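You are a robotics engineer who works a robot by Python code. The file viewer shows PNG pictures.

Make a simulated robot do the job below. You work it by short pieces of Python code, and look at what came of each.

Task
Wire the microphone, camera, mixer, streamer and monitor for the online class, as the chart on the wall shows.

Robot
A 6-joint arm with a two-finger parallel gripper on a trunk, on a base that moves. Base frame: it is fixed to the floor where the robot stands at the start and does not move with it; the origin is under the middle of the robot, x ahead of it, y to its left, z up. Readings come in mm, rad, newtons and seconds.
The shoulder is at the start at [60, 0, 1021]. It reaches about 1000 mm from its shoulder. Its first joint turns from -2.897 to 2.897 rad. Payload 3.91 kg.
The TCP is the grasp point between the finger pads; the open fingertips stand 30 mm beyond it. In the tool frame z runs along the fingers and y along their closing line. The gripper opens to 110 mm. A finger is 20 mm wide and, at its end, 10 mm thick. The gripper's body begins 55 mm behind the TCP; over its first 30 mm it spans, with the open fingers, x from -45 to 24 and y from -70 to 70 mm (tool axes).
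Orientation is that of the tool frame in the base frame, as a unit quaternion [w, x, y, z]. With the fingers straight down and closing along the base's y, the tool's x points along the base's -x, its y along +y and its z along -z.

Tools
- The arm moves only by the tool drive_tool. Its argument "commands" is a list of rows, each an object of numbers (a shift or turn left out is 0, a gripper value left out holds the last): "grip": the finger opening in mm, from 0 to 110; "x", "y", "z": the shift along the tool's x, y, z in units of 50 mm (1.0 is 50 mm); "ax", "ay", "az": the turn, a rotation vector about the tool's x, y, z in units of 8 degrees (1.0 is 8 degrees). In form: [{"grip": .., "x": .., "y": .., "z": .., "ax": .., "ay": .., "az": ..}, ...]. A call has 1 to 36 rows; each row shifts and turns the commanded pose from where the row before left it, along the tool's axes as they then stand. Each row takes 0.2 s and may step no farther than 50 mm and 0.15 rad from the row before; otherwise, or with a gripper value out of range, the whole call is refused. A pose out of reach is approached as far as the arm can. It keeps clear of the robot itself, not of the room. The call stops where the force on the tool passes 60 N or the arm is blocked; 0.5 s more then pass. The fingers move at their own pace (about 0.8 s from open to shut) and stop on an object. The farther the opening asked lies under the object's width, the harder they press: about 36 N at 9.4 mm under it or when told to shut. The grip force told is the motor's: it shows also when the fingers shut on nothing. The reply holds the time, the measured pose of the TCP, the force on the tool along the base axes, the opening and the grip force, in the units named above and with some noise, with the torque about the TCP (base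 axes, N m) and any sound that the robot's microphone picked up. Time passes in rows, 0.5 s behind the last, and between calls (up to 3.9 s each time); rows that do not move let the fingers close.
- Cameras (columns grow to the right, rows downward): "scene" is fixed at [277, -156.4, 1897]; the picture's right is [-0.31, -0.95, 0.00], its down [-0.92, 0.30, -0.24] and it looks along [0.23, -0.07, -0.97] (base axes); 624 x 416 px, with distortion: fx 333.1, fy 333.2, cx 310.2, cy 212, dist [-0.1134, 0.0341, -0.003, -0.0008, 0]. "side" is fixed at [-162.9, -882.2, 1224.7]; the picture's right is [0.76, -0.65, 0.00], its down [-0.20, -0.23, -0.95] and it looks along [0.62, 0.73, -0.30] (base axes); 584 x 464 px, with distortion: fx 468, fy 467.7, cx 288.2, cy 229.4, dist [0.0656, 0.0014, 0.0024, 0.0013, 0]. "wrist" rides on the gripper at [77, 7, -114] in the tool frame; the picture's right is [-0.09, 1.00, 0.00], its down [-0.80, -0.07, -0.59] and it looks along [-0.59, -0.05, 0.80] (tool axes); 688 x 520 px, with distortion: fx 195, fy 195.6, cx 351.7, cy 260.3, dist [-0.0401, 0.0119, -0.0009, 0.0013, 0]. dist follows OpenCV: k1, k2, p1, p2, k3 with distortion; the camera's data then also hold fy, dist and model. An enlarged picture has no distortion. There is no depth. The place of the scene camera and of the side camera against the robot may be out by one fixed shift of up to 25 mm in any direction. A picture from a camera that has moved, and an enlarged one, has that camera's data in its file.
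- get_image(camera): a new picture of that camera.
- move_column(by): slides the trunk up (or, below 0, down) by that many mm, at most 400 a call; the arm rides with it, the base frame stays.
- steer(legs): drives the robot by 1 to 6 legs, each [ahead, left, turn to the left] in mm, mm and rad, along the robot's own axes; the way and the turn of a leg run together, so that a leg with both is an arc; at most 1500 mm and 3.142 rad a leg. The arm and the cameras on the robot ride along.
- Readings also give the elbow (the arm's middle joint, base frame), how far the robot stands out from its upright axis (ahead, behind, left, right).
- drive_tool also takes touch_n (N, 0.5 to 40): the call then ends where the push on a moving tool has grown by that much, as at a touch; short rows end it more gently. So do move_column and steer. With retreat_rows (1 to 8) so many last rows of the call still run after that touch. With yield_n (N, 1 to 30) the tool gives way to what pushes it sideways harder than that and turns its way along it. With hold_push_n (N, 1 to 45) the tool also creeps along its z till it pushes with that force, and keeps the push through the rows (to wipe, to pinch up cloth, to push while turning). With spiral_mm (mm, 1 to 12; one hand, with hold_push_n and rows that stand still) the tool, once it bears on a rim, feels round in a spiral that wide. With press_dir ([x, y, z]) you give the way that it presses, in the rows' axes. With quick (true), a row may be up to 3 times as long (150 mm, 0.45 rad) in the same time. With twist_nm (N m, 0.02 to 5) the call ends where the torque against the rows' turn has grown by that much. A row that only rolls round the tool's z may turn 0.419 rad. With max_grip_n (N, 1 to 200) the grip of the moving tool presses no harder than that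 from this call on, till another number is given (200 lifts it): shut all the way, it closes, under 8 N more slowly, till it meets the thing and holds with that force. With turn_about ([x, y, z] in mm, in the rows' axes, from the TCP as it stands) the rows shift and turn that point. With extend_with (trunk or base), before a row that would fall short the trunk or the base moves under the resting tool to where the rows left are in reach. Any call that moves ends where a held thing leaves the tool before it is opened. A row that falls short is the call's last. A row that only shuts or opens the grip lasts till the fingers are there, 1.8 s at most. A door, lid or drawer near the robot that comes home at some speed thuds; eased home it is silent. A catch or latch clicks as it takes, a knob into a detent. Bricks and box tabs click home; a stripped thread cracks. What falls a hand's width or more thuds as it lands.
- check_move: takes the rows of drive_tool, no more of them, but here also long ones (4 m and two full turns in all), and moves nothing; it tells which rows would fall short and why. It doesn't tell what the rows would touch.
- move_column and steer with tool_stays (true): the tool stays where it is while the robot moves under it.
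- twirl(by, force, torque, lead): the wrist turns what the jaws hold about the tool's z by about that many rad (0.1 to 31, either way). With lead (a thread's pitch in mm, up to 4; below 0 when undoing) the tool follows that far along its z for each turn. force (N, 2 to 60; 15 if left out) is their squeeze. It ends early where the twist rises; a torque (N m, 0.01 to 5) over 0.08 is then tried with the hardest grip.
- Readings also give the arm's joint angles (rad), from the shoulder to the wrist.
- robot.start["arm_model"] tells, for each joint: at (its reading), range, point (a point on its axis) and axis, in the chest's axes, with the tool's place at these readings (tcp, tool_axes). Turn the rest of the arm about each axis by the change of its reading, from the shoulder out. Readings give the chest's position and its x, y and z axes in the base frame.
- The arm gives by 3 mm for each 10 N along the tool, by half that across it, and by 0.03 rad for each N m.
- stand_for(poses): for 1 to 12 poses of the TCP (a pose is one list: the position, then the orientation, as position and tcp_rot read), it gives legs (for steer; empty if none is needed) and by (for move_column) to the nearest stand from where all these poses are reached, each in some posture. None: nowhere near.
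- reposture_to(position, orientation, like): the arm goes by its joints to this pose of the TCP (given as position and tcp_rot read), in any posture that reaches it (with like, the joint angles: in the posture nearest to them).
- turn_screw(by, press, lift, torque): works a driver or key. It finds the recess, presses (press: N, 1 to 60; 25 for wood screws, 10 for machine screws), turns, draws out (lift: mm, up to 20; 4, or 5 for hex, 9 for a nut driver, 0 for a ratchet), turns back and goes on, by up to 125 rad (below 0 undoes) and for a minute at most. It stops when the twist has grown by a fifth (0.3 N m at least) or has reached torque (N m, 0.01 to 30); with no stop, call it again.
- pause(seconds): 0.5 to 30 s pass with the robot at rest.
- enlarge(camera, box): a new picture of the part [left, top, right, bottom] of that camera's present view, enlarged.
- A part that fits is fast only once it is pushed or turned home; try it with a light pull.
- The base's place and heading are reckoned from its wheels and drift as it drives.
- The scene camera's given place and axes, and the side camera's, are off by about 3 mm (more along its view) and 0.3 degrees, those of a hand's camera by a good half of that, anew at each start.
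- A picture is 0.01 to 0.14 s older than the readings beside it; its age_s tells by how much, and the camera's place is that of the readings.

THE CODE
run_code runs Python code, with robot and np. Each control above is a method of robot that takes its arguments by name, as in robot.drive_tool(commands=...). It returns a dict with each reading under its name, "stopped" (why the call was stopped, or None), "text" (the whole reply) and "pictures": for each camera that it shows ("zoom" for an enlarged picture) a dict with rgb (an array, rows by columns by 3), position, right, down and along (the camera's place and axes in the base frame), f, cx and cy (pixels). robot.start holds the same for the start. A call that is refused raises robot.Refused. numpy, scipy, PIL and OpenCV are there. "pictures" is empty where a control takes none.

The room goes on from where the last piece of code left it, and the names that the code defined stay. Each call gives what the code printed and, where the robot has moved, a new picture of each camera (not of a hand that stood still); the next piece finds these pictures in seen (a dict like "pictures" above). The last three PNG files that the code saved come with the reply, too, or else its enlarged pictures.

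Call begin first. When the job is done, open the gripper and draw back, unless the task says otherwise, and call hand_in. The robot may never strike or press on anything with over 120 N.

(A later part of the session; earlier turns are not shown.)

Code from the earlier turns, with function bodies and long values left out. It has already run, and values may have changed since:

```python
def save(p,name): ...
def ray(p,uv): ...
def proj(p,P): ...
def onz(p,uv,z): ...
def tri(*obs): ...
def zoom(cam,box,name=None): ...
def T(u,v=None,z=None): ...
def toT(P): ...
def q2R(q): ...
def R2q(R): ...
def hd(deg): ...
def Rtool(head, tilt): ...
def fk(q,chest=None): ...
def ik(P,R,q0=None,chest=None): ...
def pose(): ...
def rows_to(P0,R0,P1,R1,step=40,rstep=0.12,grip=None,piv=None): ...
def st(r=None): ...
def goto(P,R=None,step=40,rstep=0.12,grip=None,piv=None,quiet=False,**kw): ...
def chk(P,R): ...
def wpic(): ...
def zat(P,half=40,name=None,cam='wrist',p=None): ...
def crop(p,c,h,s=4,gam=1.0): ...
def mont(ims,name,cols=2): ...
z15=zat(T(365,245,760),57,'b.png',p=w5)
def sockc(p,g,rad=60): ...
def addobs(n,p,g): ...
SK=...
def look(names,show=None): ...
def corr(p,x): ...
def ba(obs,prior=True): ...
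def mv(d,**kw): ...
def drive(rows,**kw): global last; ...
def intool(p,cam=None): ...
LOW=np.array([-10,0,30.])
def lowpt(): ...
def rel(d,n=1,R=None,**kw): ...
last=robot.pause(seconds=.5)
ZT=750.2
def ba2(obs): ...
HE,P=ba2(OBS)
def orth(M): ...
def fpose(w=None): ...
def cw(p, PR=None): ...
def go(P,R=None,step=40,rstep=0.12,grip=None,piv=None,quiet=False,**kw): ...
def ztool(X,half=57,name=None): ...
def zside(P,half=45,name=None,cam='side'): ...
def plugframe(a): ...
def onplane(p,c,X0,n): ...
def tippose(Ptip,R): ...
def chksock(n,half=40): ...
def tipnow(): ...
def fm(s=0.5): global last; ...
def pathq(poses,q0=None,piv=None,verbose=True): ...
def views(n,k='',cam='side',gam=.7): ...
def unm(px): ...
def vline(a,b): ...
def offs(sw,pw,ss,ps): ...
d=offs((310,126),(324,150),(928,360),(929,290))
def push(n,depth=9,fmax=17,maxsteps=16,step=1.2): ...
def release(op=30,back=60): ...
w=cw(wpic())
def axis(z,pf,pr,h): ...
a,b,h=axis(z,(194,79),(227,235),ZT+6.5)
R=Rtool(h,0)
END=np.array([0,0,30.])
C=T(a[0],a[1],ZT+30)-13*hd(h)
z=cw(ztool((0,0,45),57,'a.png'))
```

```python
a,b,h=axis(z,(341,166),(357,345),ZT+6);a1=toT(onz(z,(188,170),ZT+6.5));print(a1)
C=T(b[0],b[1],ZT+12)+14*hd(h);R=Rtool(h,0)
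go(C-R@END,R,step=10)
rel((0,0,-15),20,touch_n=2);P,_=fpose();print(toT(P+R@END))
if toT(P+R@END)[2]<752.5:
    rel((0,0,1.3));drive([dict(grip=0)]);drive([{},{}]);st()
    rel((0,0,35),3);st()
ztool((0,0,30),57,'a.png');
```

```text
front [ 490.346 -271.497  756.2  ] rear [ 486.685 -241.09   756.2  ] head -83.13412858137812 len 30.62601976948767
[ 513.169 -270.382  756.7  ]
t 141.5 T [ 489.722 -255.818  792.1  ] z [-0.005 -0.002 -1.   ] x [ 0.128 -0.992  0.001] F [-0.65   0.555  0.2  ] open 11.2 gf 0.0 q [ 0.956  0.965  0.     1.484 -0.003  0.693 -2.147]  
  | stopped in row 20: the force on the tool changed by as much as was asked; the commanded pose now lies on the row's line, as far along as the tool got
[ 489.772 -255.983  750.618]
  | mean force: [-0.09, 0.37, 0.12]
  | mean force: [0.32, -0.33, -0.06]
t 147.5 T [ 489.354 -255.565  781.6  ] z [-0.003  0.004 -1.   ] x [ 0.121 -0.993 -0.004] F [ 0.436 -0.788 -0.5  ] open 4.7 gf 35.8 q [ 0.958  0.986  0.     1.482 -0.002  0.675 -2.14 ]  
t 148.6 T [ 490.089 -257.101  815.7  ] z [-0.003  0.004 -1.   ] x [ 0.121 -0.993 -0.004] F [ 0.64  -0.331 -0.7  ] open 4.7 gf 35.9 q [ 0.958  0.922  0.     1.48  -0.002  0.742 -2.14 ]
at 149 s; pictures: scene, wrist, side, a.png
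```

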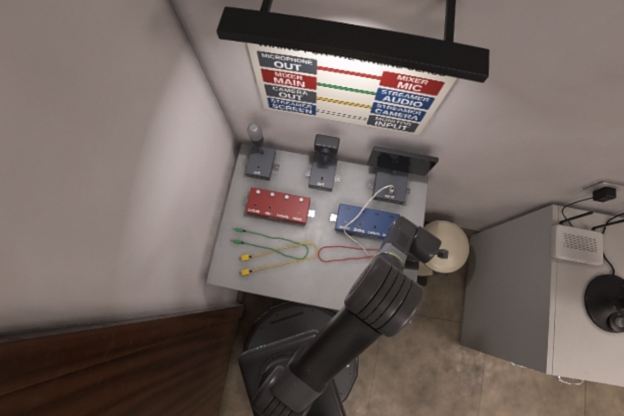

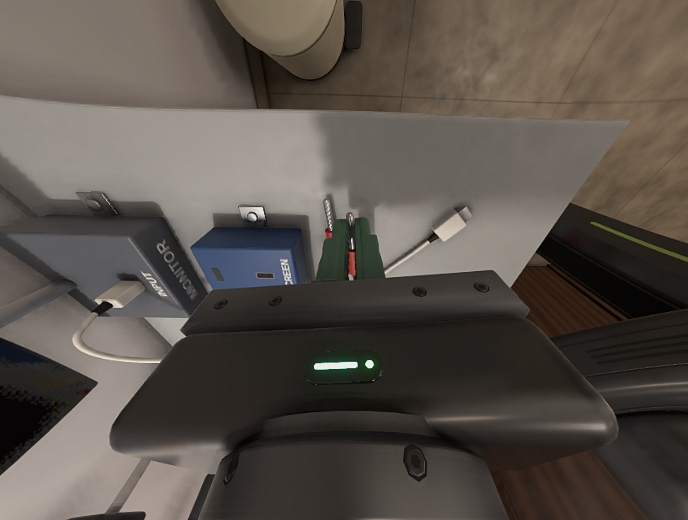

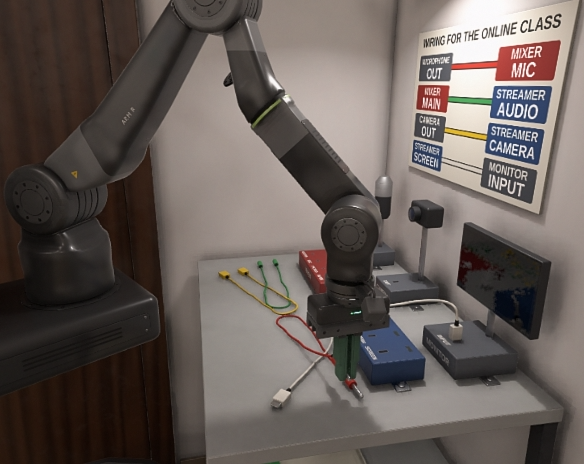

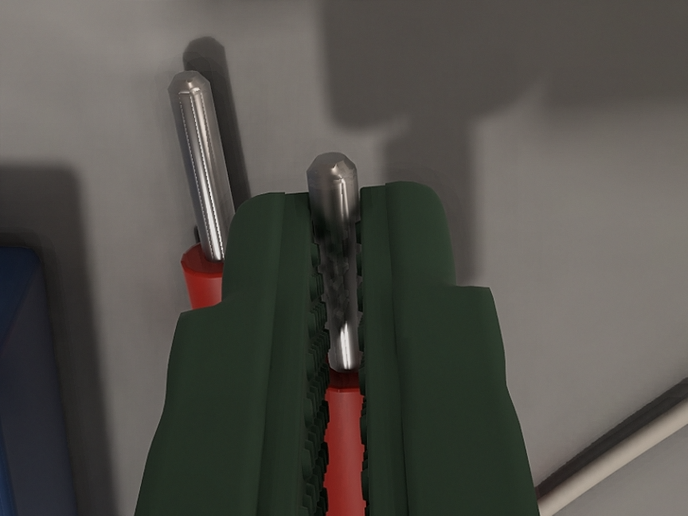

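```python
rel((0,0,15),1)
R=Rtool(-102,0);go(T(400,-252,800)-R@END,R,step=20)
R=Rtool(-118,0);go(T(322,-218,795)-R@END,R,step=20)
go(T(322,-218,760)-R@END,R,step=15)
rel((0,0,-12),16,touch_n=2);P,_=fpose();print(toT(P+R@END))
rel((0,0,1));drive([dict(grip=18)]);rel((0,0,90),4)
w=cw(wpic());zoom('side',[200,270,450,440],'b.png');
```

```text
t 151.8 T [ 400.331 -252.469  829.4  ] z [ 0.004 -0.005 -1.   ] x [-0.204 -0.979  0.004] F [-0.009  0.223 -0.7  ] open 4.7 gf 35.3 q [ 1.037  0.796  0.     1.73  -0.007  0.611 -1.89 ]  
t 153.4 T [ 322.182 -220.274  824.   ] z [-0.006  0.003 -1.   ] x [-0.466 -0.885  0.   ] F [ 1.069  0.134 -0.9  ] open 4.7 gf 35.8 q [ 1.066  0.723  0.     1.967 -0.002  0.456 -1.644]  
t 154.4 T [ 321.713 -216.534  787.6  ] z [ 0.004  0.007 -1.   ] x [-0.469 -0.883 -0.008] F [-0.428 -0.465  0.   ] open 4.7 gf 36.1 q [ 1.068  0.826  0.     1.967  0.016  0.347 -1.663]  
  | stopped in row 12: the force on the tool changed by as much as was asked; the commanded pose now lies on the row's line, as far along as the tool got
[ 321.638 -217.219  752.341]
  | mean force: [-0.16, 0.13, -0.04]
at 161 s; pictures: scene, wrist, side, b.png
```

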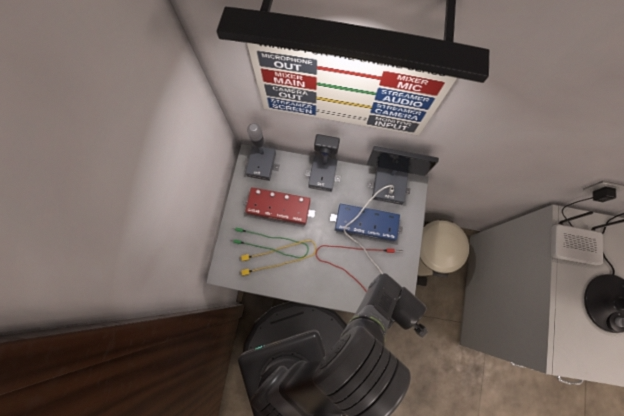

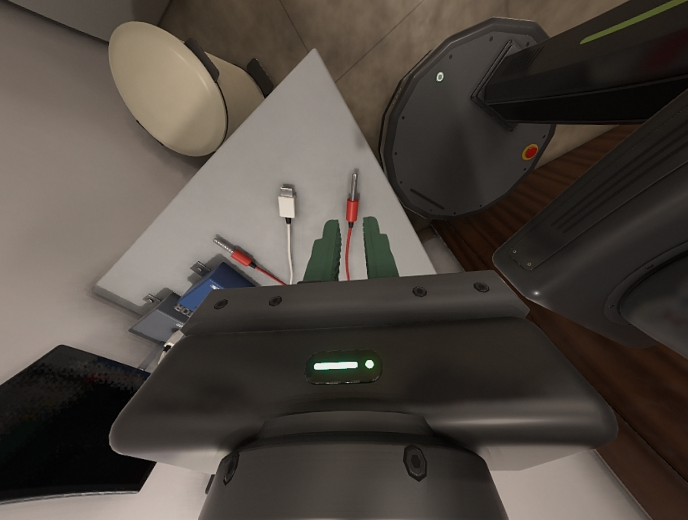

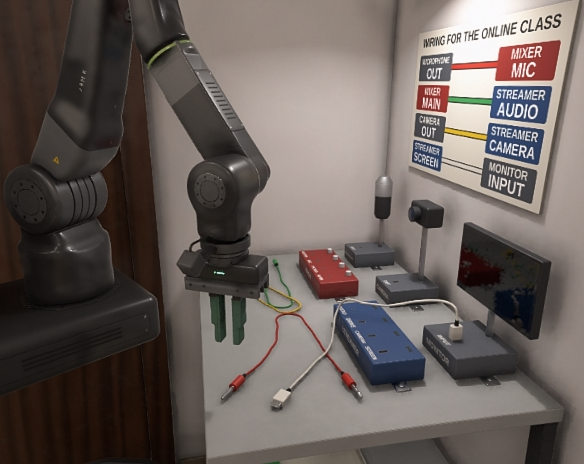

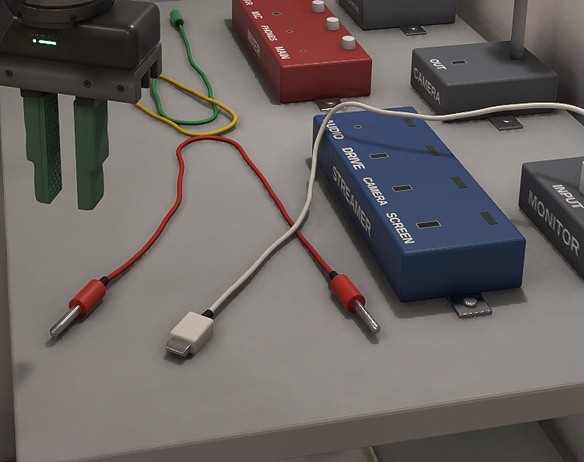

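```python
print(toT(onz(w,(286,196),761)),toT(onz(w,(288,216),761)))
a,b,h=axis(w,(286,196),(288,216),761)
def hover(a,h,tilt=50,back=16,ht=18,grip=30,via=40):
    R=Rtool(h,tilt);L=T(a[0],a[1],ZT+ht)-back*hd(h)
    if via: go(L-R@LOW+[0,0,via],R,grip=grip,quiet=True)
    go(L-R@LOW,R,grip=grip,step=20)
    return cw(ztool((0,0,30),57,'a.png'))
z=hover(a,h,ht=22)
```

```text
[ 384.688 -257.226  761.   ] [ 400.345 -238.044  761.   ]
front [ 384.688 -257.226  761.   ] rear [ 400.345 -238.044  761.   ] head -129.22348200206733 len 24.760118171604404
t 164.1 T [ 404.36 -232.07  799.6 ] z [-0.487 -0.591 -0.643] x [-0.408 -0.497  0.766] F [-0.348  0.836 -0.1  ] open 29.6 gf 0.1 q [ 0.719  1.066  0.     1.747 -0.902  1.052 -0.335]
at 164 s; pictures: scene, wrist, side, a.png
```

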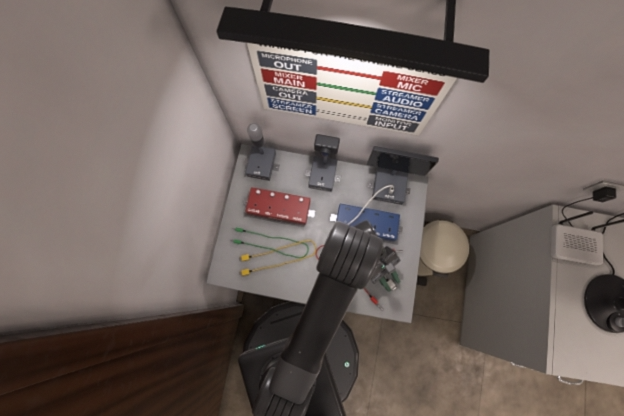

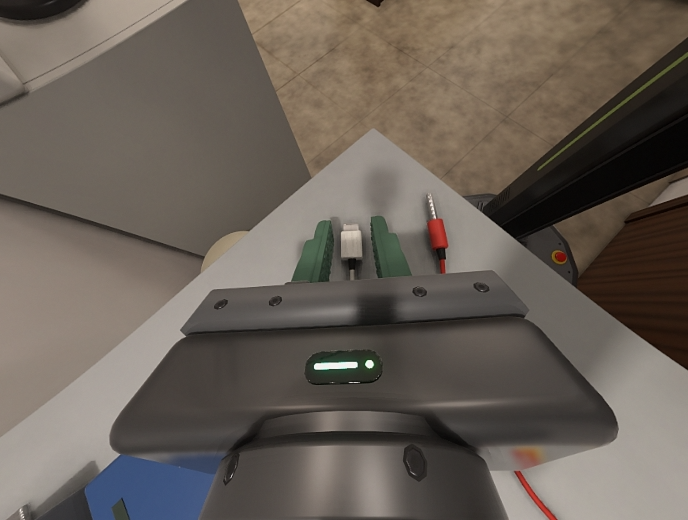

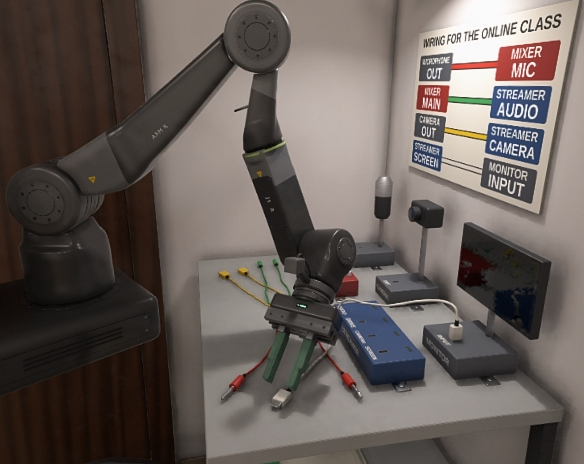

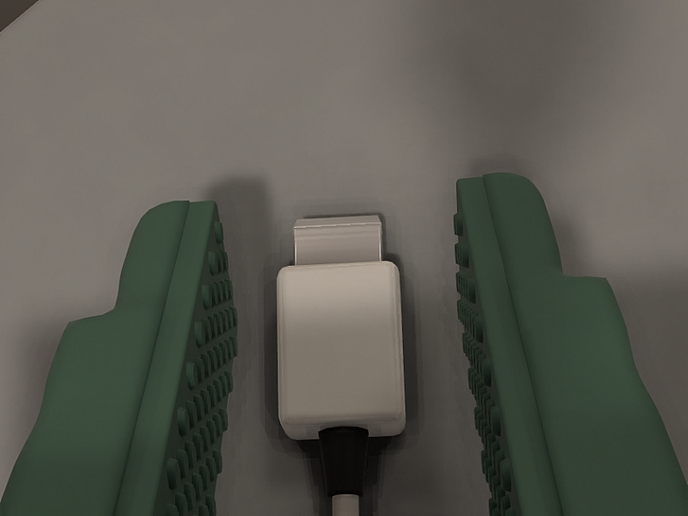

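```python
def grab(a,h,tilt=50,back=16,mid=22,lift=30):
    R=Rtool(h,tilt);L=T(a[0],a[1],ZT+5)-back*hd(h)
    go(L-R@LOW,R,step=6,touch_n=4,quiet=True)
    if last['stopped']: st();return False
    rel((0,0,-9),14,touch_n=2);P,Rn=fpose();lz=toT(P+Rn@LOW)[2];print('touch',lz)
    if lz>752.5: return False
    rel((0,0,1.3));drive([dict(grip=mid),dict(grip=0)]);drive([{},{}]);st()
    z0=ztool((0,0,30),57,'b.png')
    rel((0,0,lift),3);st();return True
a,b,h=axis(z,(338,264),(342,421),760.5)
print(grab(a,h))
zb=ztool((0,0,30),57,'a.png')
```

```text
front [ 385.875 -256.535  760.5  ] rear [ 402.528 -237.892  760.5  ] head -131.7734539107012 len 24.998113243397924
  | stopped in row 9: the force on the tool changed by as much as was asked; the commanded pose now lies on the row's line, as far along as the tool got
touch 750.0454565812117
  | mean force: [-0.1, -0.08, 0.21]
  | mean force: [-0.13, 0.2, 0.04]
t 169.8 T [ 407.838 -231.746  777.5  ] z [-0.507 -0.568 -0.648] x [-0.43  -0.484  0.762] F [-0.484  0.875 -0.5  ] open 17.8 gf 35.8 q [ 0.721  1.121  0.     1.703 -0.874  1.051 -0.319]  
t 170.9 T [ 409.577 -231.584  809.3  ] z [-0.507 -0.568 -0.648] x [-0.43  -0.484  0.762] F [ 0.553 -0.38   0.7  ] open 17.8 gf 36.0 q [ 0.719  1.054  0.     1.717 -0.852  1.086 -0.365]  
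True
at 171 s; pictures: scene, wrist, side, b.png, a.png
```

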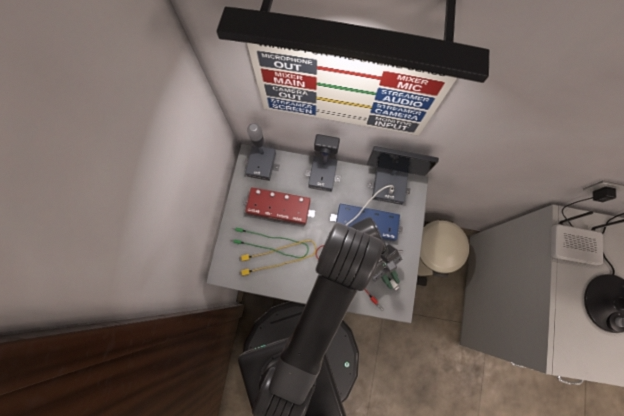

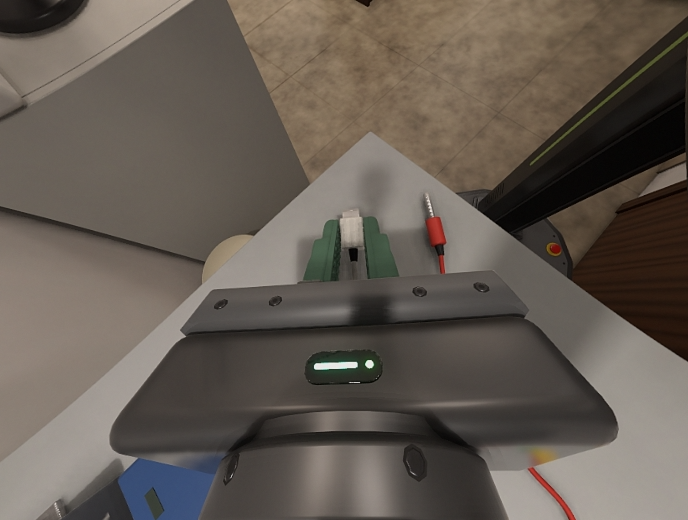

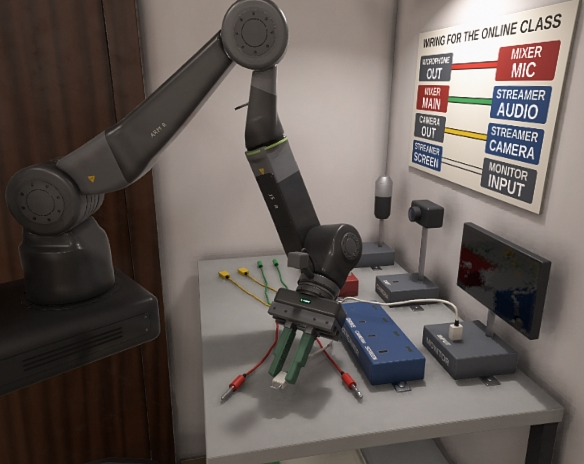

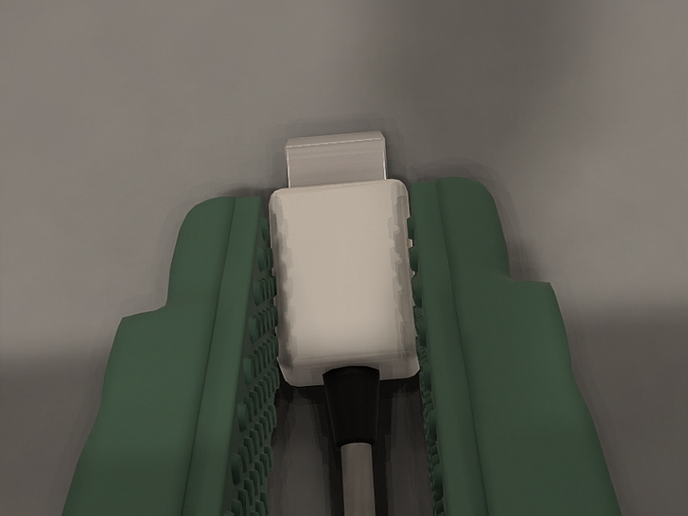

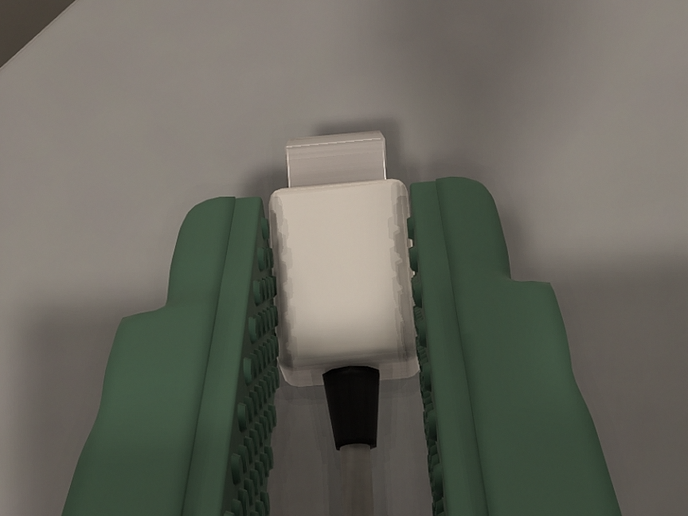

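```python
dT,nT=plugframe(50)
X=onplane(intool(zb),(335,134),LOW+6.2*nT,nT);TIP=X-1.5*nT;print(TIP)
R=Rtool(-125,30);go(tippose(T(400,-290,880),R),R,piv=TIP,step=25)
R=Rtool(-100,0);go(tippose(T(440,-480,890),R),R,piv=TIP,step=25)
R=Rtool(-80,0);go(tippose(T(570,-540,880),R),R,piv=TIP,step=25)
```

```text
[10.016  0.075 46.542]
t 172.3 T [ 420.639 -263.977  915.7  ] z [-0.293 -0.413 -0.862] x [-0.496 -0.705  0.507] F [ 0.408 -0.117 -1.2  ] open 17.8 gf 36.2 q [ 0.846  0.726  0.     1.719 -0.639  0.958 -0.853]  
t 175.8 T [ 441.776 -470.56   935.6  ] z [ 0.005  0.004 -1.   ] x [-0.171 -0.985 -0.005] F [-1.039  0.225 -0.4  ] open 17.8 gf 34.9 q [ 1.312  0.918  0.     1.031  0.005  1.187 -2.208]  
t 178.4 T [ 567.934 -530.253  924.8  ] z [-0.006  0.001 -1.   ] x [ 0.171 -0.985 -0.002] F [ 0.115 -0.622 -0.4  ] open 17.8 gf 36.2 q [ 1.243  1.278  0.     0.328 -0.003  1.539 -2.48 ]
at 178 s; pictures: scene, wrist, side
```

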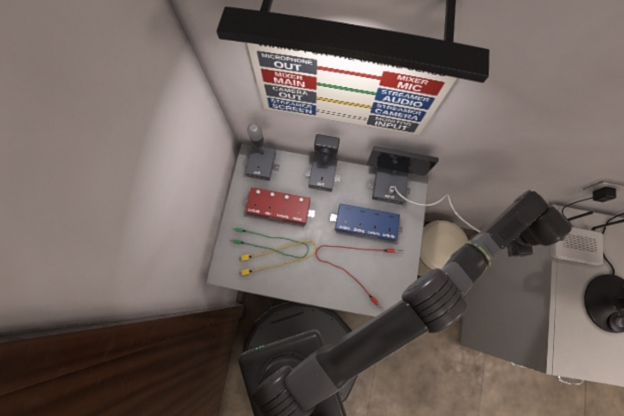

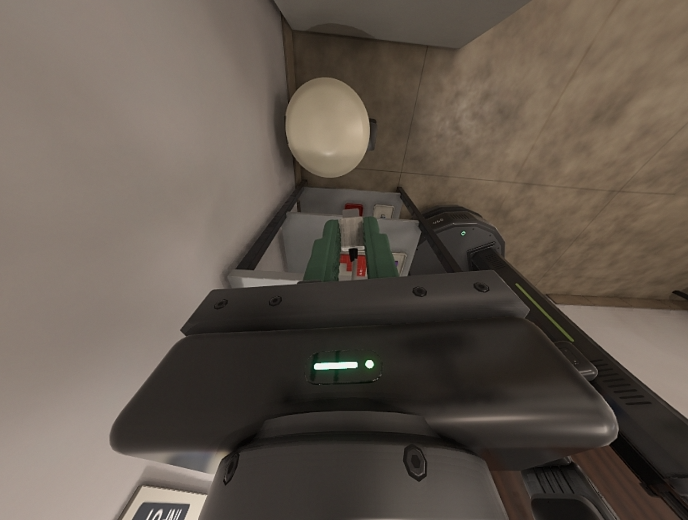

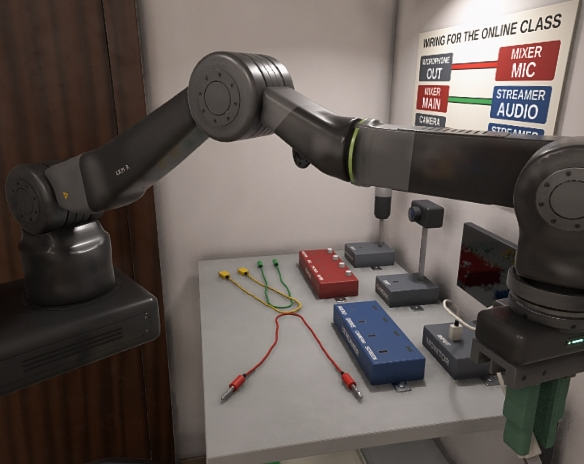

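```python
R=Rtool(-90,-15);go(tippose(T(540,-380,860),R),R,piv=TIP,step=20)
R=Rtool(-90,-40);go(tippose(T(545,-270,840),R),R,piv=TIP,step=20)
go(tippose(SK['screen']+[0,0,30],R),R,step=15)
zoom('scene',[340,160,460,260],'b.png')
go(tippose(SK['screen']+[0,0,4.5],R),R,step=10,touch_n=4)
print(tipnow());views('screen');
```

```text
t 180.7 T [ 542.181 -383.706  908.   ] z [ 0.004  0.253 -0.967] x [-0.001 -0.967 -0.253] F [0.078 0.272 0.5  ] open 17.8 gf 35.7 q [ 1.169  1.044  0.     0.846  0.208  1.412 -2.285]  
t 182.6 T [ 544.581 -293.012  883.2  ] z [-0.006  0.646 -0.763] x [ 0.001 -0.763 -0.646] F [-0.32   0.166  0.1  ] open 17.8 gf 35.9 q [ 1.164  1.117  0.     0.845  0.532  1.646 -2.32 ]  
t 184.7 T [ 567.374 -230.92   862.4  ] z [-0.006  0.645 -0.764] x [-0.002 -0.764 -0.645] F [0.117 0.408 0.2  ] open 17.8 gf 35.6 q [ 1.07   1.107  0.     0.932  0.572  1.534 -2.286]  
t 186.2 T [ 569.342 -233.031  836.3  ] z [ 0.003  0.64  -0.769] x [ 0.005 -0.769 -0.64 ] F [-0.078 -0.272 -0.6  ] open 17.8 gf 36.3 q [ 1.072  1.145  0.     0.934  0.574  1.494 -2.314]  
[ 567.983 -211.449  794.535]
at 186 s; pictures: scene, wrist, side, b.png, a.png
```

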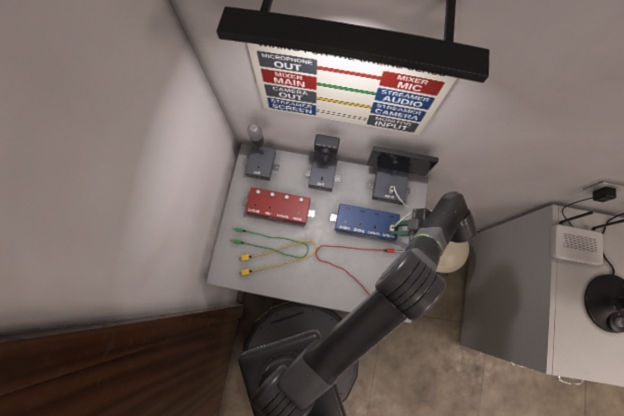

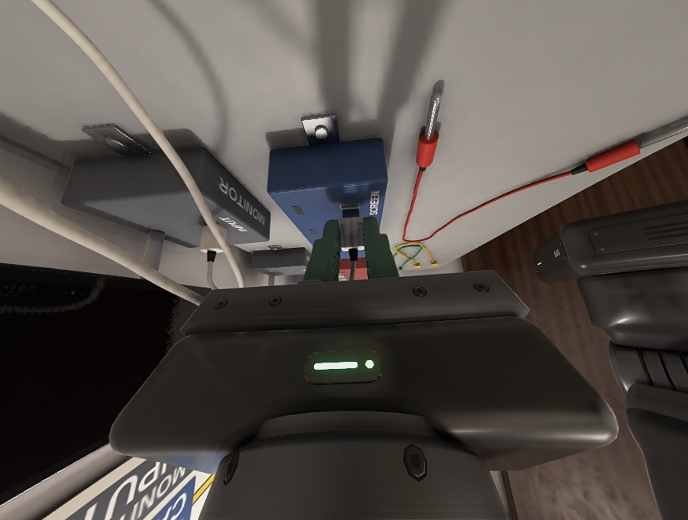

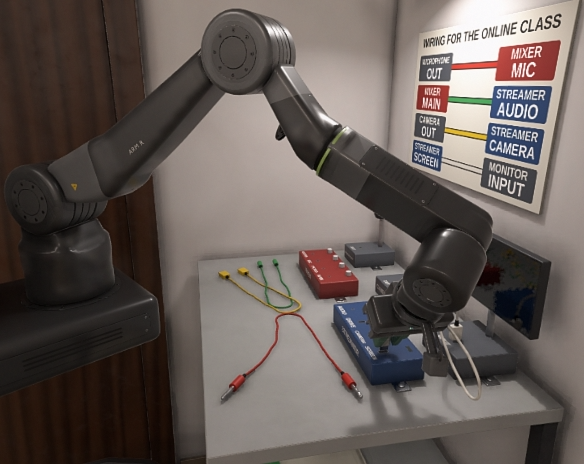

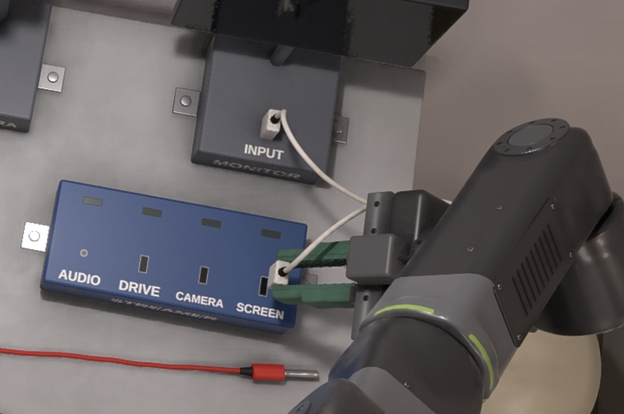

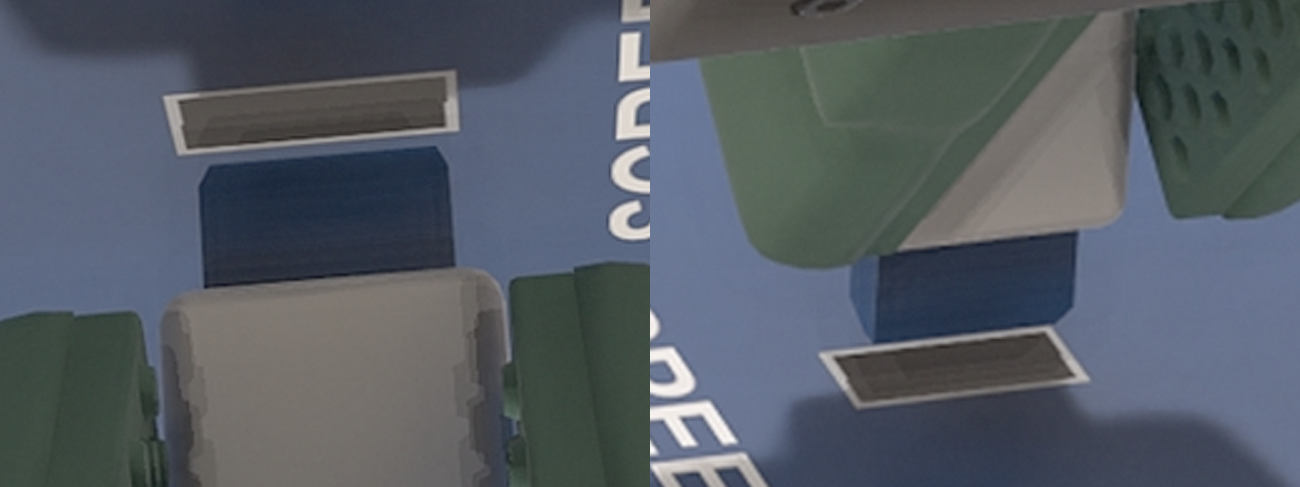

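```python
d=offs((313,113),(324,176),(954,366),(963,295));rel(d)
rel((0,0,-8),16,touch_n=4);print(tipnow(),fm())
if tipnow()[2]<789.6: print(push('screen'))
views('screen');
```

```text
move by [0.485 1.719 0.   ]
  | stopped in row 15: the force on the tool changed by as much as was asked; the commanded pose now lies on the row's line, as far along as the tool got
[ 567.578 -209.746  788.149] [ 0.696 -1.672 -1.2  ]
[ 568.469 -209.142  788.262] [-1.527 -0.959  0.8  ] [-0.012  0.062  0.06 ]
[ 568.522 -209.089  788.232] [-1.033 -2.057  3.5  ] [0.043 0.047 0.02 ]
[ 568.513 -209.599  786.996] [ 1.095 -1.566  6.   ] [ 0.12   0.009 -0.03 ]
[ 568.246 -209.807  786.467] [ 0.855 -0.099  6.4  ] [ 0.125  0.001 -0.04 ]
[ 568.484 -209.73   785.846] [0.  0.  8.2] [ 0.19  -0.055 -0.02 ]
[ 568.928 -209.378  785.095] [0.371 0.776 9.9  ] [ 0.224 -0.013 -0.04 ]
[ 568.792 -209.698  783.442] [ 0.465 -0.428  7.   ] [ 0.156  0.007 -0.01 ]
  | heard: snap
[ 568.508 -209.811  781.519] [-0.369  0.253  7.9  ] [ 0.152  0.015 -0.05 ]
[ 568.925 -209.823  781.681] [-0.184  0.127  8.8  ] [ 0.227  0.023 -0.01 ]
[ 568.556 -209.247  781.646] [-0.367  1.283 11.3  ] [ 0.318  0.004 -0.01 ]
[ 568.356 -209.306  781.33 ] [-0.277  2.361 16.8  ] [ 0.398  0.106 -0.01 ]
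[ 568.708 -209.221  781.367] [-0.609  1.72  19.6  ] [0.5   0.128 0.02 ]
True
at 205 s; pictures: scene, wrist, side, a.png
```

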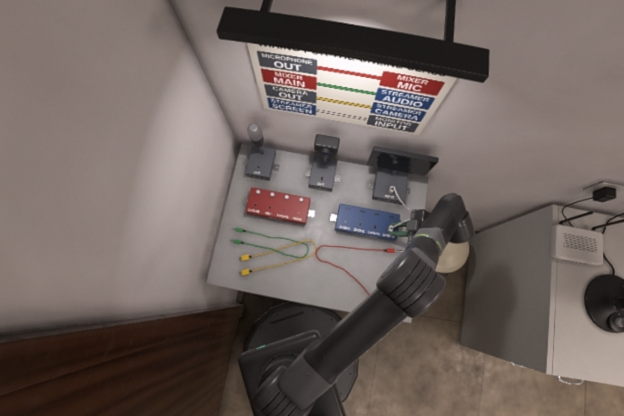

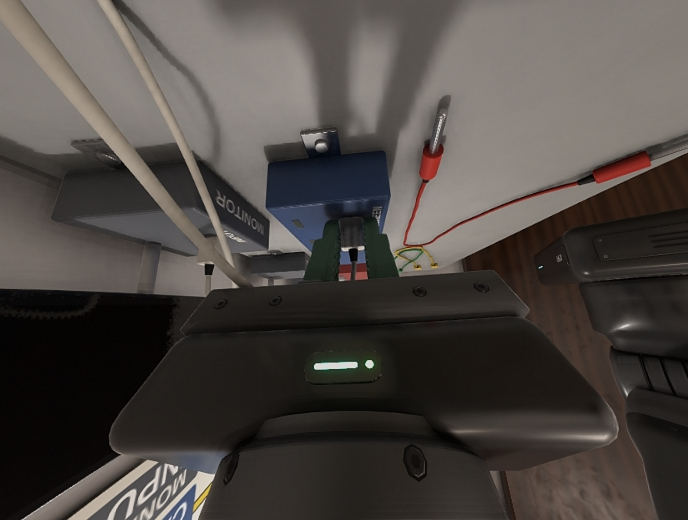

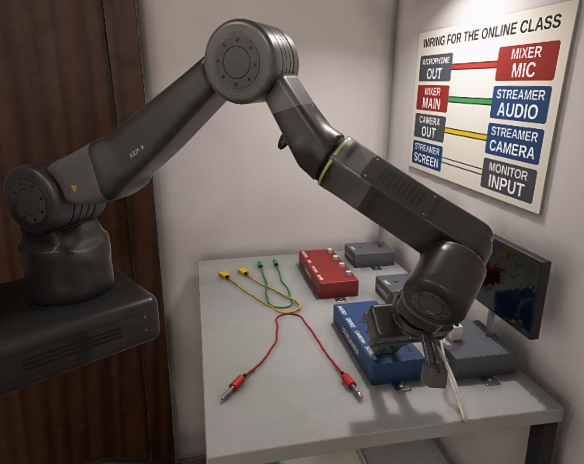

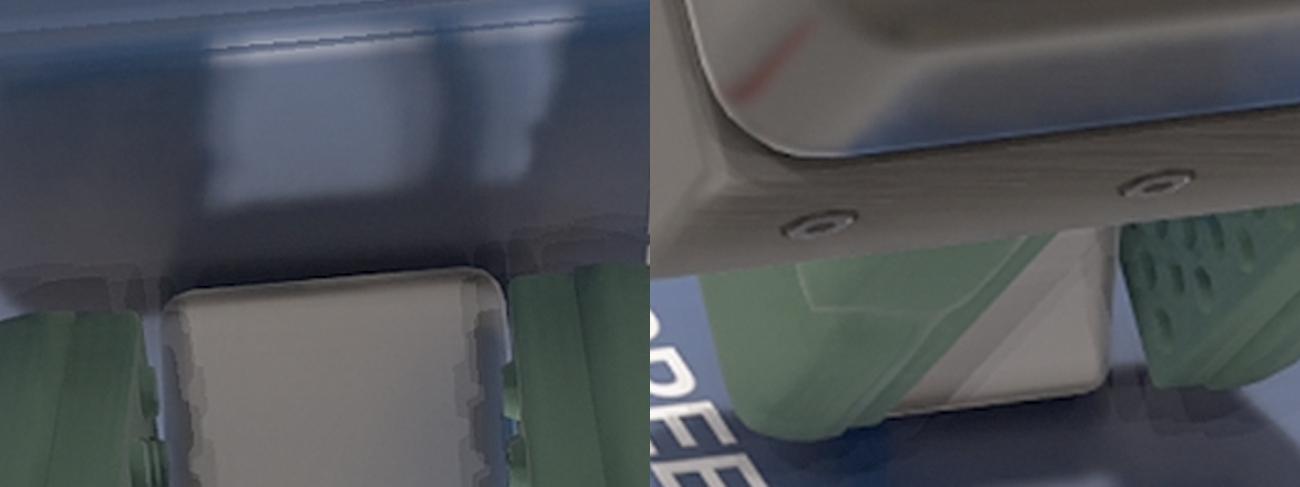

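```python
def release(op=30,back=60):
    for i in range(3):
        F=toT(last['contact_force'])
        if F[2]<5:break
        rel((0,0,(F[2]-2)*0.3));print(fm())
    drive([dict(grip=op)]);drive([dict(z=-back/50/8)]*8,touch_n=4);st()
release(28,95)
zoom('scene',[340,160,460,260],'b.png');zoom('side',[330,280,520,440],'a.png');
```

```text
[0.681 0.834 4.1  ]
  | mean force: [-0.15, -1.18, -0.5]
t 211.4 T [ 570.214 -292.66   893.1  ] z [ 0.002  0.644 -0.765] x [ 0.003 -0.765 -0.644] F [ 0.067 -0.534  0.6  ] open 27.8 gf 0.0 q [ 1.145  1.136  0.     0.766  0.546  1.682 -2.276]
at 212 s; pictures: scene, wrist, side, b.png, a.png
```

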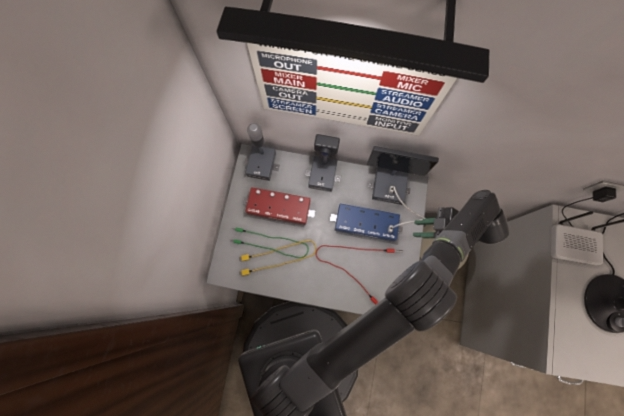

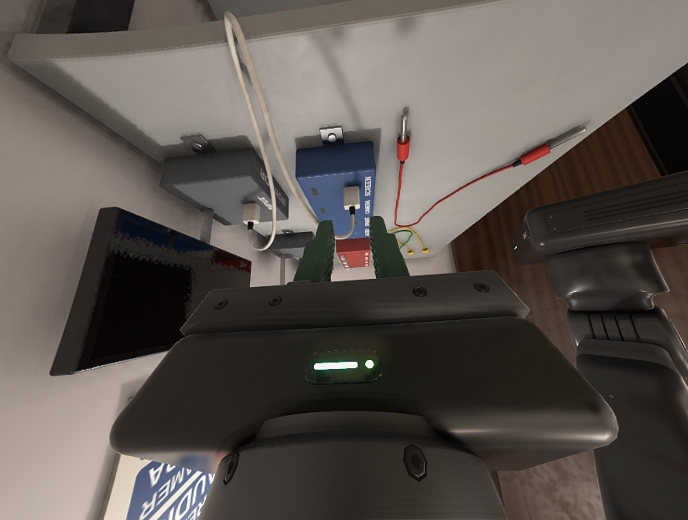

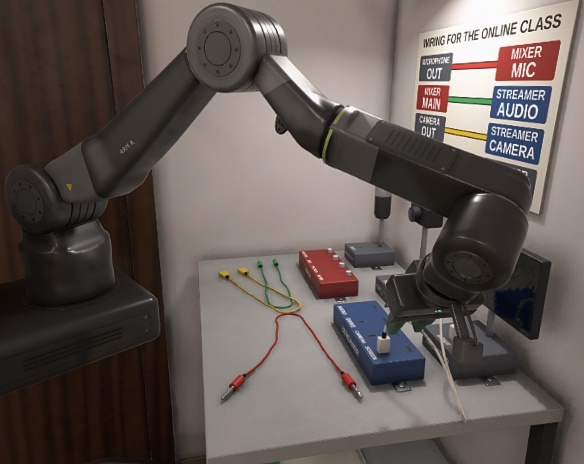

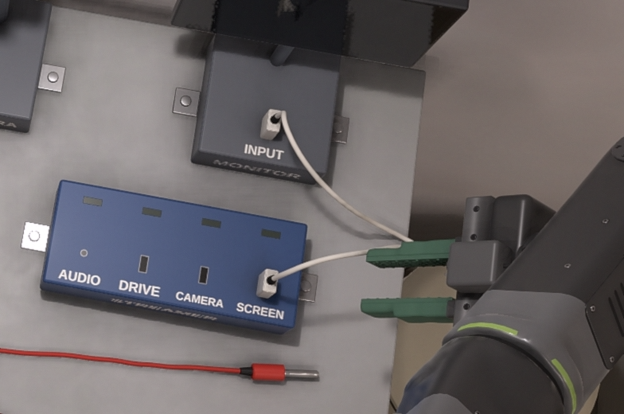

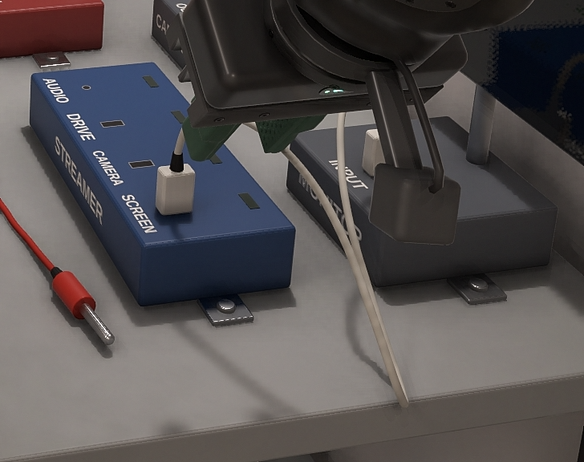

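```python
zy=corr(z15,HE)
a,b,h=axis(zy,(219,245),(273,329),760.5)
Rg=Rtool(h,50);L=T(a[0],a[1],ZT+22)-16*hd(h)
Ri=Rtool(90,-40)
pathq([(T(520,-290,960),Rtool(-90,-40)),(T(470,0,960),Rtool(180,0)),(L-Rg@LOW+[0,0,40],Rg),(L-Rg@LOW-[0,0,22],Rg),(L-Rg@LOW+[0,0,80],Rg),(T(450,50,930),Rtool(95,0)),(tippose(SK['camera']+[0,0,30],Ri),Ri),(tippose(SK['camera']+[0,0,-10],Ri),Ri)])
go(T(520,-290,960),Rtool(-90,-40));go(T(470,0,960),Rtool(180,0))
z=hover(a,h,ht=22)
```

```text
front [336.076 249.974 760.5  ] rear [347.13 229.3  760.5 ] head 118.13395667469412 len 23.44417143912651
q [ 1.19  0.97  0.    0.9   0.53  1.73 -2.29] min|q6| 1.69 max|q6| 1.73 max|q5| 0.55 max|q7| 2.29 maxq4 0.90 e 0.0 elbow [ 307. -178. 1304.] wrist [ 520. -422. 1117.]
q [ 0.42  0.49  0.    1.74 -0.    0.92  0.09] min|q6| 0.88 max|q6| 1.63 max|q5| 0.53 max|q7| 2.20 maxq4 1.74 e 0.0 elbow [ 210.   42. 1423.] wrist [ 470.    0. 1165.]
q [0.27 0.86 0.   1.78 1.   1.08 0.55] min|q6| 0.95 max|q6| 1.09 max|q5| 1.00 max|q7| 0.56 maxq4 1.78 e 0.0 elbow [ 339.   98. 1337.] wrist [426.  83. 971.]
q [0.27 1.03 0.   1.74 1.06 1.01 0.43] min|q6| 1.01 max|q6| 1.07 max|q5| 1.06 max|q7| 0.55 maxq4 1.78 e 0.0 elbow [ 388.  106. 1283.] wrist [426.  83. 909.]
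q [0.26 0.76 0.   1.79 0.96 1.13 0.65] min|q6| 1.02 max|q6| 1.13 max|q5| 1.05 max|q7| 0.65 maxq4 1.79 e 0.0 elbow [ 304.   90. 1367.] wrist [ 426.   83. 1011.]
q [ 0.28  0.51  0.    1.82 -0.    0.81  1.7 ] min|q6| 0.81 max|q6| 1.10 max|q5| 0.92 max|q7| 1.70 maxq4 1.82 e 0.0 elbow [ 215.   64. 1420.] wrist [ 450.   50. 1135.]
q [ 0.5   0.92  0.    1.64 -0.99  0.88  2.35] min|q6| 0.78 max|q6| 0.88 max|q5| 0.99 max|q7| 2.35 maxq4 1.82 e 0.0 elbow [ 366.   29. 1319.] wrist [ 567.   -6. 1020.]
q [ 0.51  1.    0.    1.64 -1.05  0.83  2.44] min|q6| 0.83 max|q6| 0.87 max|q5| 1.05 max|q7| 2.44 maxq4 1.64 e 0.0 elbow [ 389.   27. 1293.] wrist [567.  -6. 980.]
t 212.7 T [ 520.54  -288.597  961.5  ] z [ 0.005  0.641 -0.768] x [ 0.002 -0.768 -0.641] F [-0.244 -0.592  0.2  ] open 27.8 gf 0.0 q [ 1.185  0.967  0.     0.909  0.532  1.723 -2.295]  
t 216.2 T [471.076   0.597 960.2  ] z [ 0.  0. -1.] x [-1.     0.004  0.   ] F [-0.097  0.175  0.1  ] open 27.8 gf 0.2 q [ 0.414  0.489  0.     1.738 -0.003  0.916  0.098]  
t 220.6 T [352.129 222.442 798.7  ] z [-0.363  0.674 -0.644] x [-0.304  0.567  0.765] F [ 0.64  -0.331 -0.2  ] open 29.8 gf 0.1 q [0.271 0.979 0.    1.751 1.035 1.033 0.468]
at 221 s; pictures: scene, wrist, side, a.png
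```

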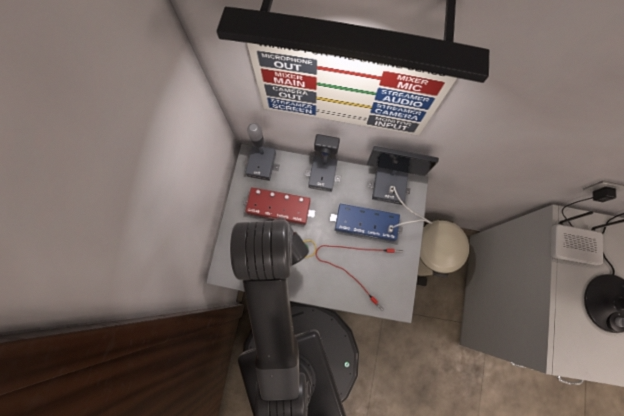

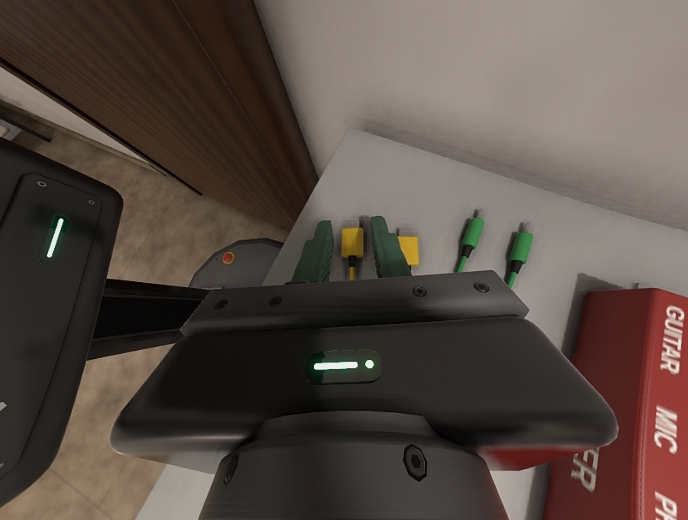

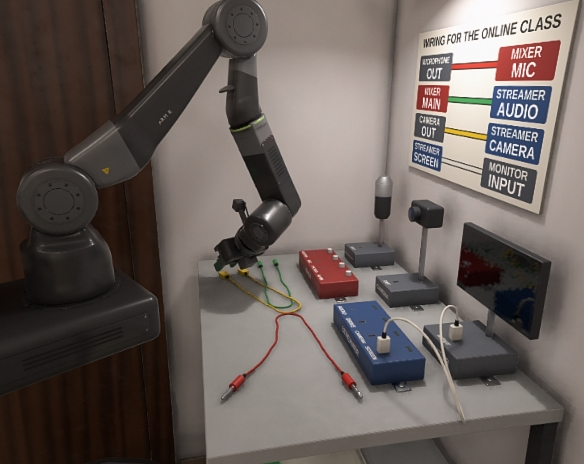

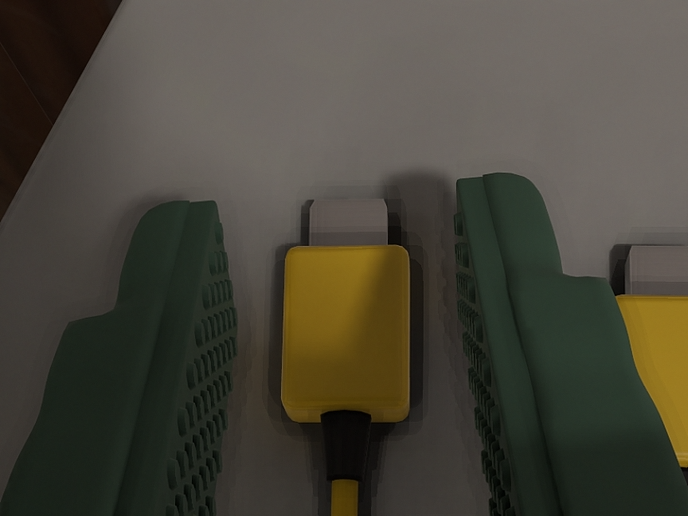

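```python
a,b,h=axis(z,(347,246),(345,405),760.5)
print(grab(a,h))
zb=ztool((0,0,30),57,'a.png')
```

```text
front [335.894 250.319 760.5  ] rear [346.052 227.351 760.5  ] head 113.8566625314731 len 25.114468265401193
  | stopped in row 10: the force on the tool changed by as much as was asked; the commanded pose now lies on the row's line, as far along as the tool got
touch 749.9605530652543
  | mean force: [0.12, 0.33, -0.07]
  | mean force: [-0.25, 0.35, 0.73]
t 226.2 T [349.327 219.864 776.9  ] z [-0.306  0.706 -0.639] x [-0.258  0.585  0.769] F [-0.359  0.03   0.9  ] open 18.1 gf 36.7 q [0.3   1.033 0.    1.768 1.126 0.988 0.396]  
t 227.5 T [348.239 220.177 807.2  ] z [-0.305  0.707 -0.638] x [-0.258  0.584  0.77 ] F [ 0.251 -0.661  0.   ] open 18.1 gf 36.1 q [0.295 0.946 0.    1.798 1.098 1.012 0.459]  
True
at 228 s; pictures: scene, wrist, side, b.png, a.png
```

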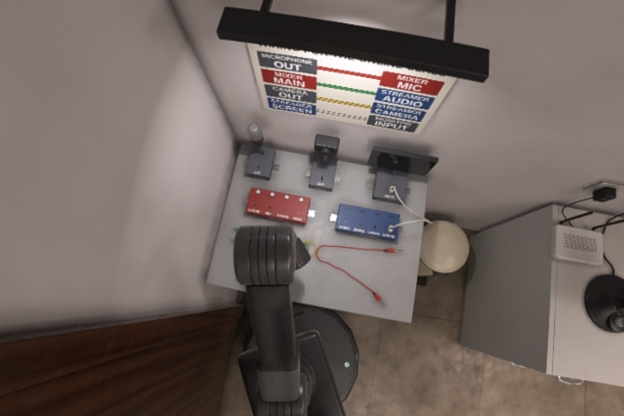

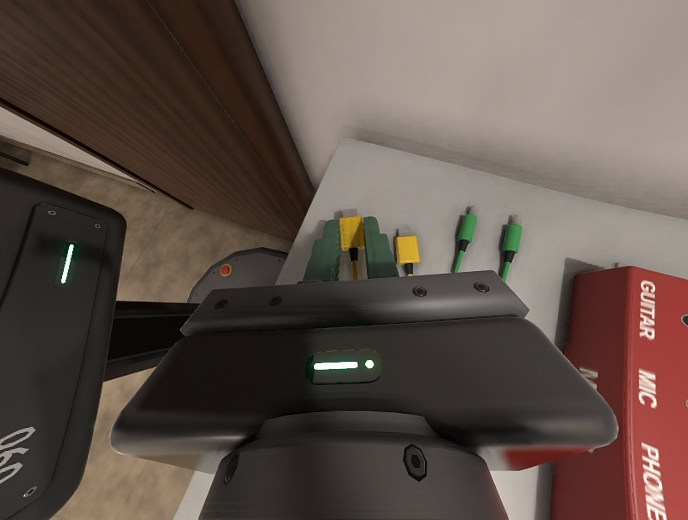

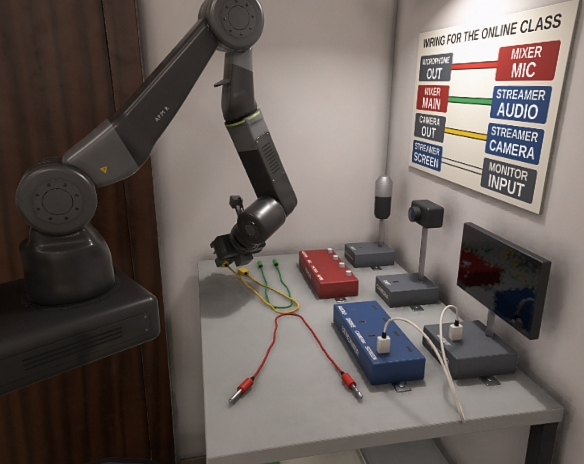

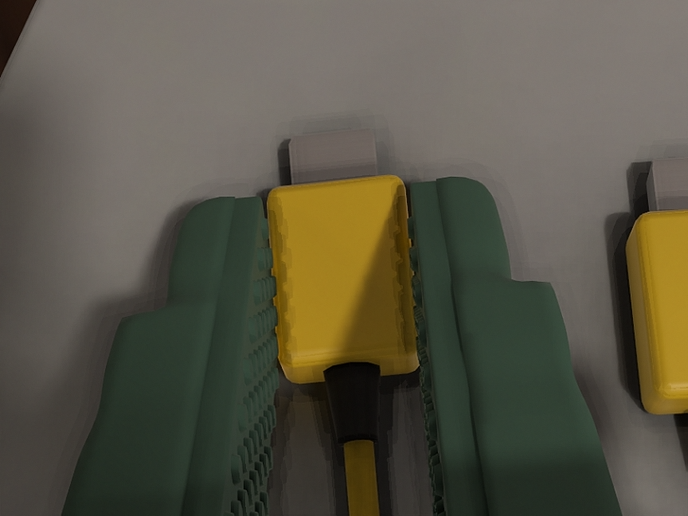

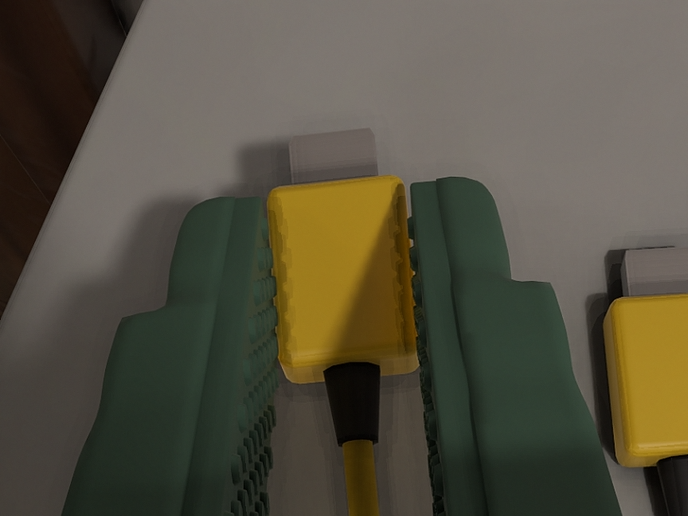

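```python
X=onplane(intool(zb),(332,131),LOW+6.2*nT,nT);TIP=X-1.5*nT;print(TIP)
R=Rtool(110,45);go(tippose(T(345,220,860),R),R,piv=TIP,step=25)
R=Rtool(95,0);go(tippose(T(400,30,890),R),R,piv=TIP,step=25)
R=Rtool(90,-40);go(tippose(T(500,-140,860),R),R,piv=TIP,step=25)
go(tippose(SK['camera']+[0,0,30],R),R,step=15)
zoom('scene',[220,170,420,310],'b.png')
go(tippose(SK['camera']+[0,0,4.5],R),R,step=10,touch_n=4)
print(tipnow());views('camera');
```

```text
[10.34  -0.317 46.929]
t 228.9 T [361.243 182.001 888.4  ] z [-0.246  0.663 -0.707] x [-0.244  0.663  0.707] F [-0.38  -0.553 -0.7  ] open 18.1 gf 36.3 q [0.349 0.686 0.    1.845 0.927 1.047 0.709]  
t 231.9 T [402.002  19.071 935.1  ] z [ 0.005 -0.003 -1.   ] x [-0.085  0.996 -0.003] F [-0.3    0.748  0.   ] open 18.0 gf 36.3 q [ 0.342  0.417  0.     1.96  -0.005  0.761  1.653]  
t 234.4 T [ 503.12  -115.385  902.1  ] z [-0.002 -0.643 -0.766] x [ 0.002  0.766 -0.643] F [-0.359  0.03  -0.7  ] open 18.0 gf 36.2 q [ 0.456  0.759  0.     1.848 -0.993  0.871  2.417]  
t 236.8 T [ 566.759 -136.636  863.2  ] z [ 0.    -0.64  -0.768] x [ 0.001  0.768 -0.64 ] F [-0.32   0.166 -1.1  ] open 18.0 gf 36.5 q [ 0.503  0.925  0.     1.639 -0.99   0.873  2.349]  
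t 238.3 T [ 568.368 -138.718  837.6  ] z [ 0.003 -0.641 -0.768] x [-0.001  0.768 -0.641] F [-0.465  0.428  0.1  ] open 18.0 gf 35.9 q [ 0.51   0.976  0.     1.637 -1.031  0.843  2.403]  
[ 567.658 -160.899  795.421]
at 238 s; pictures: scene, wrist, side, b.png, a.png
```

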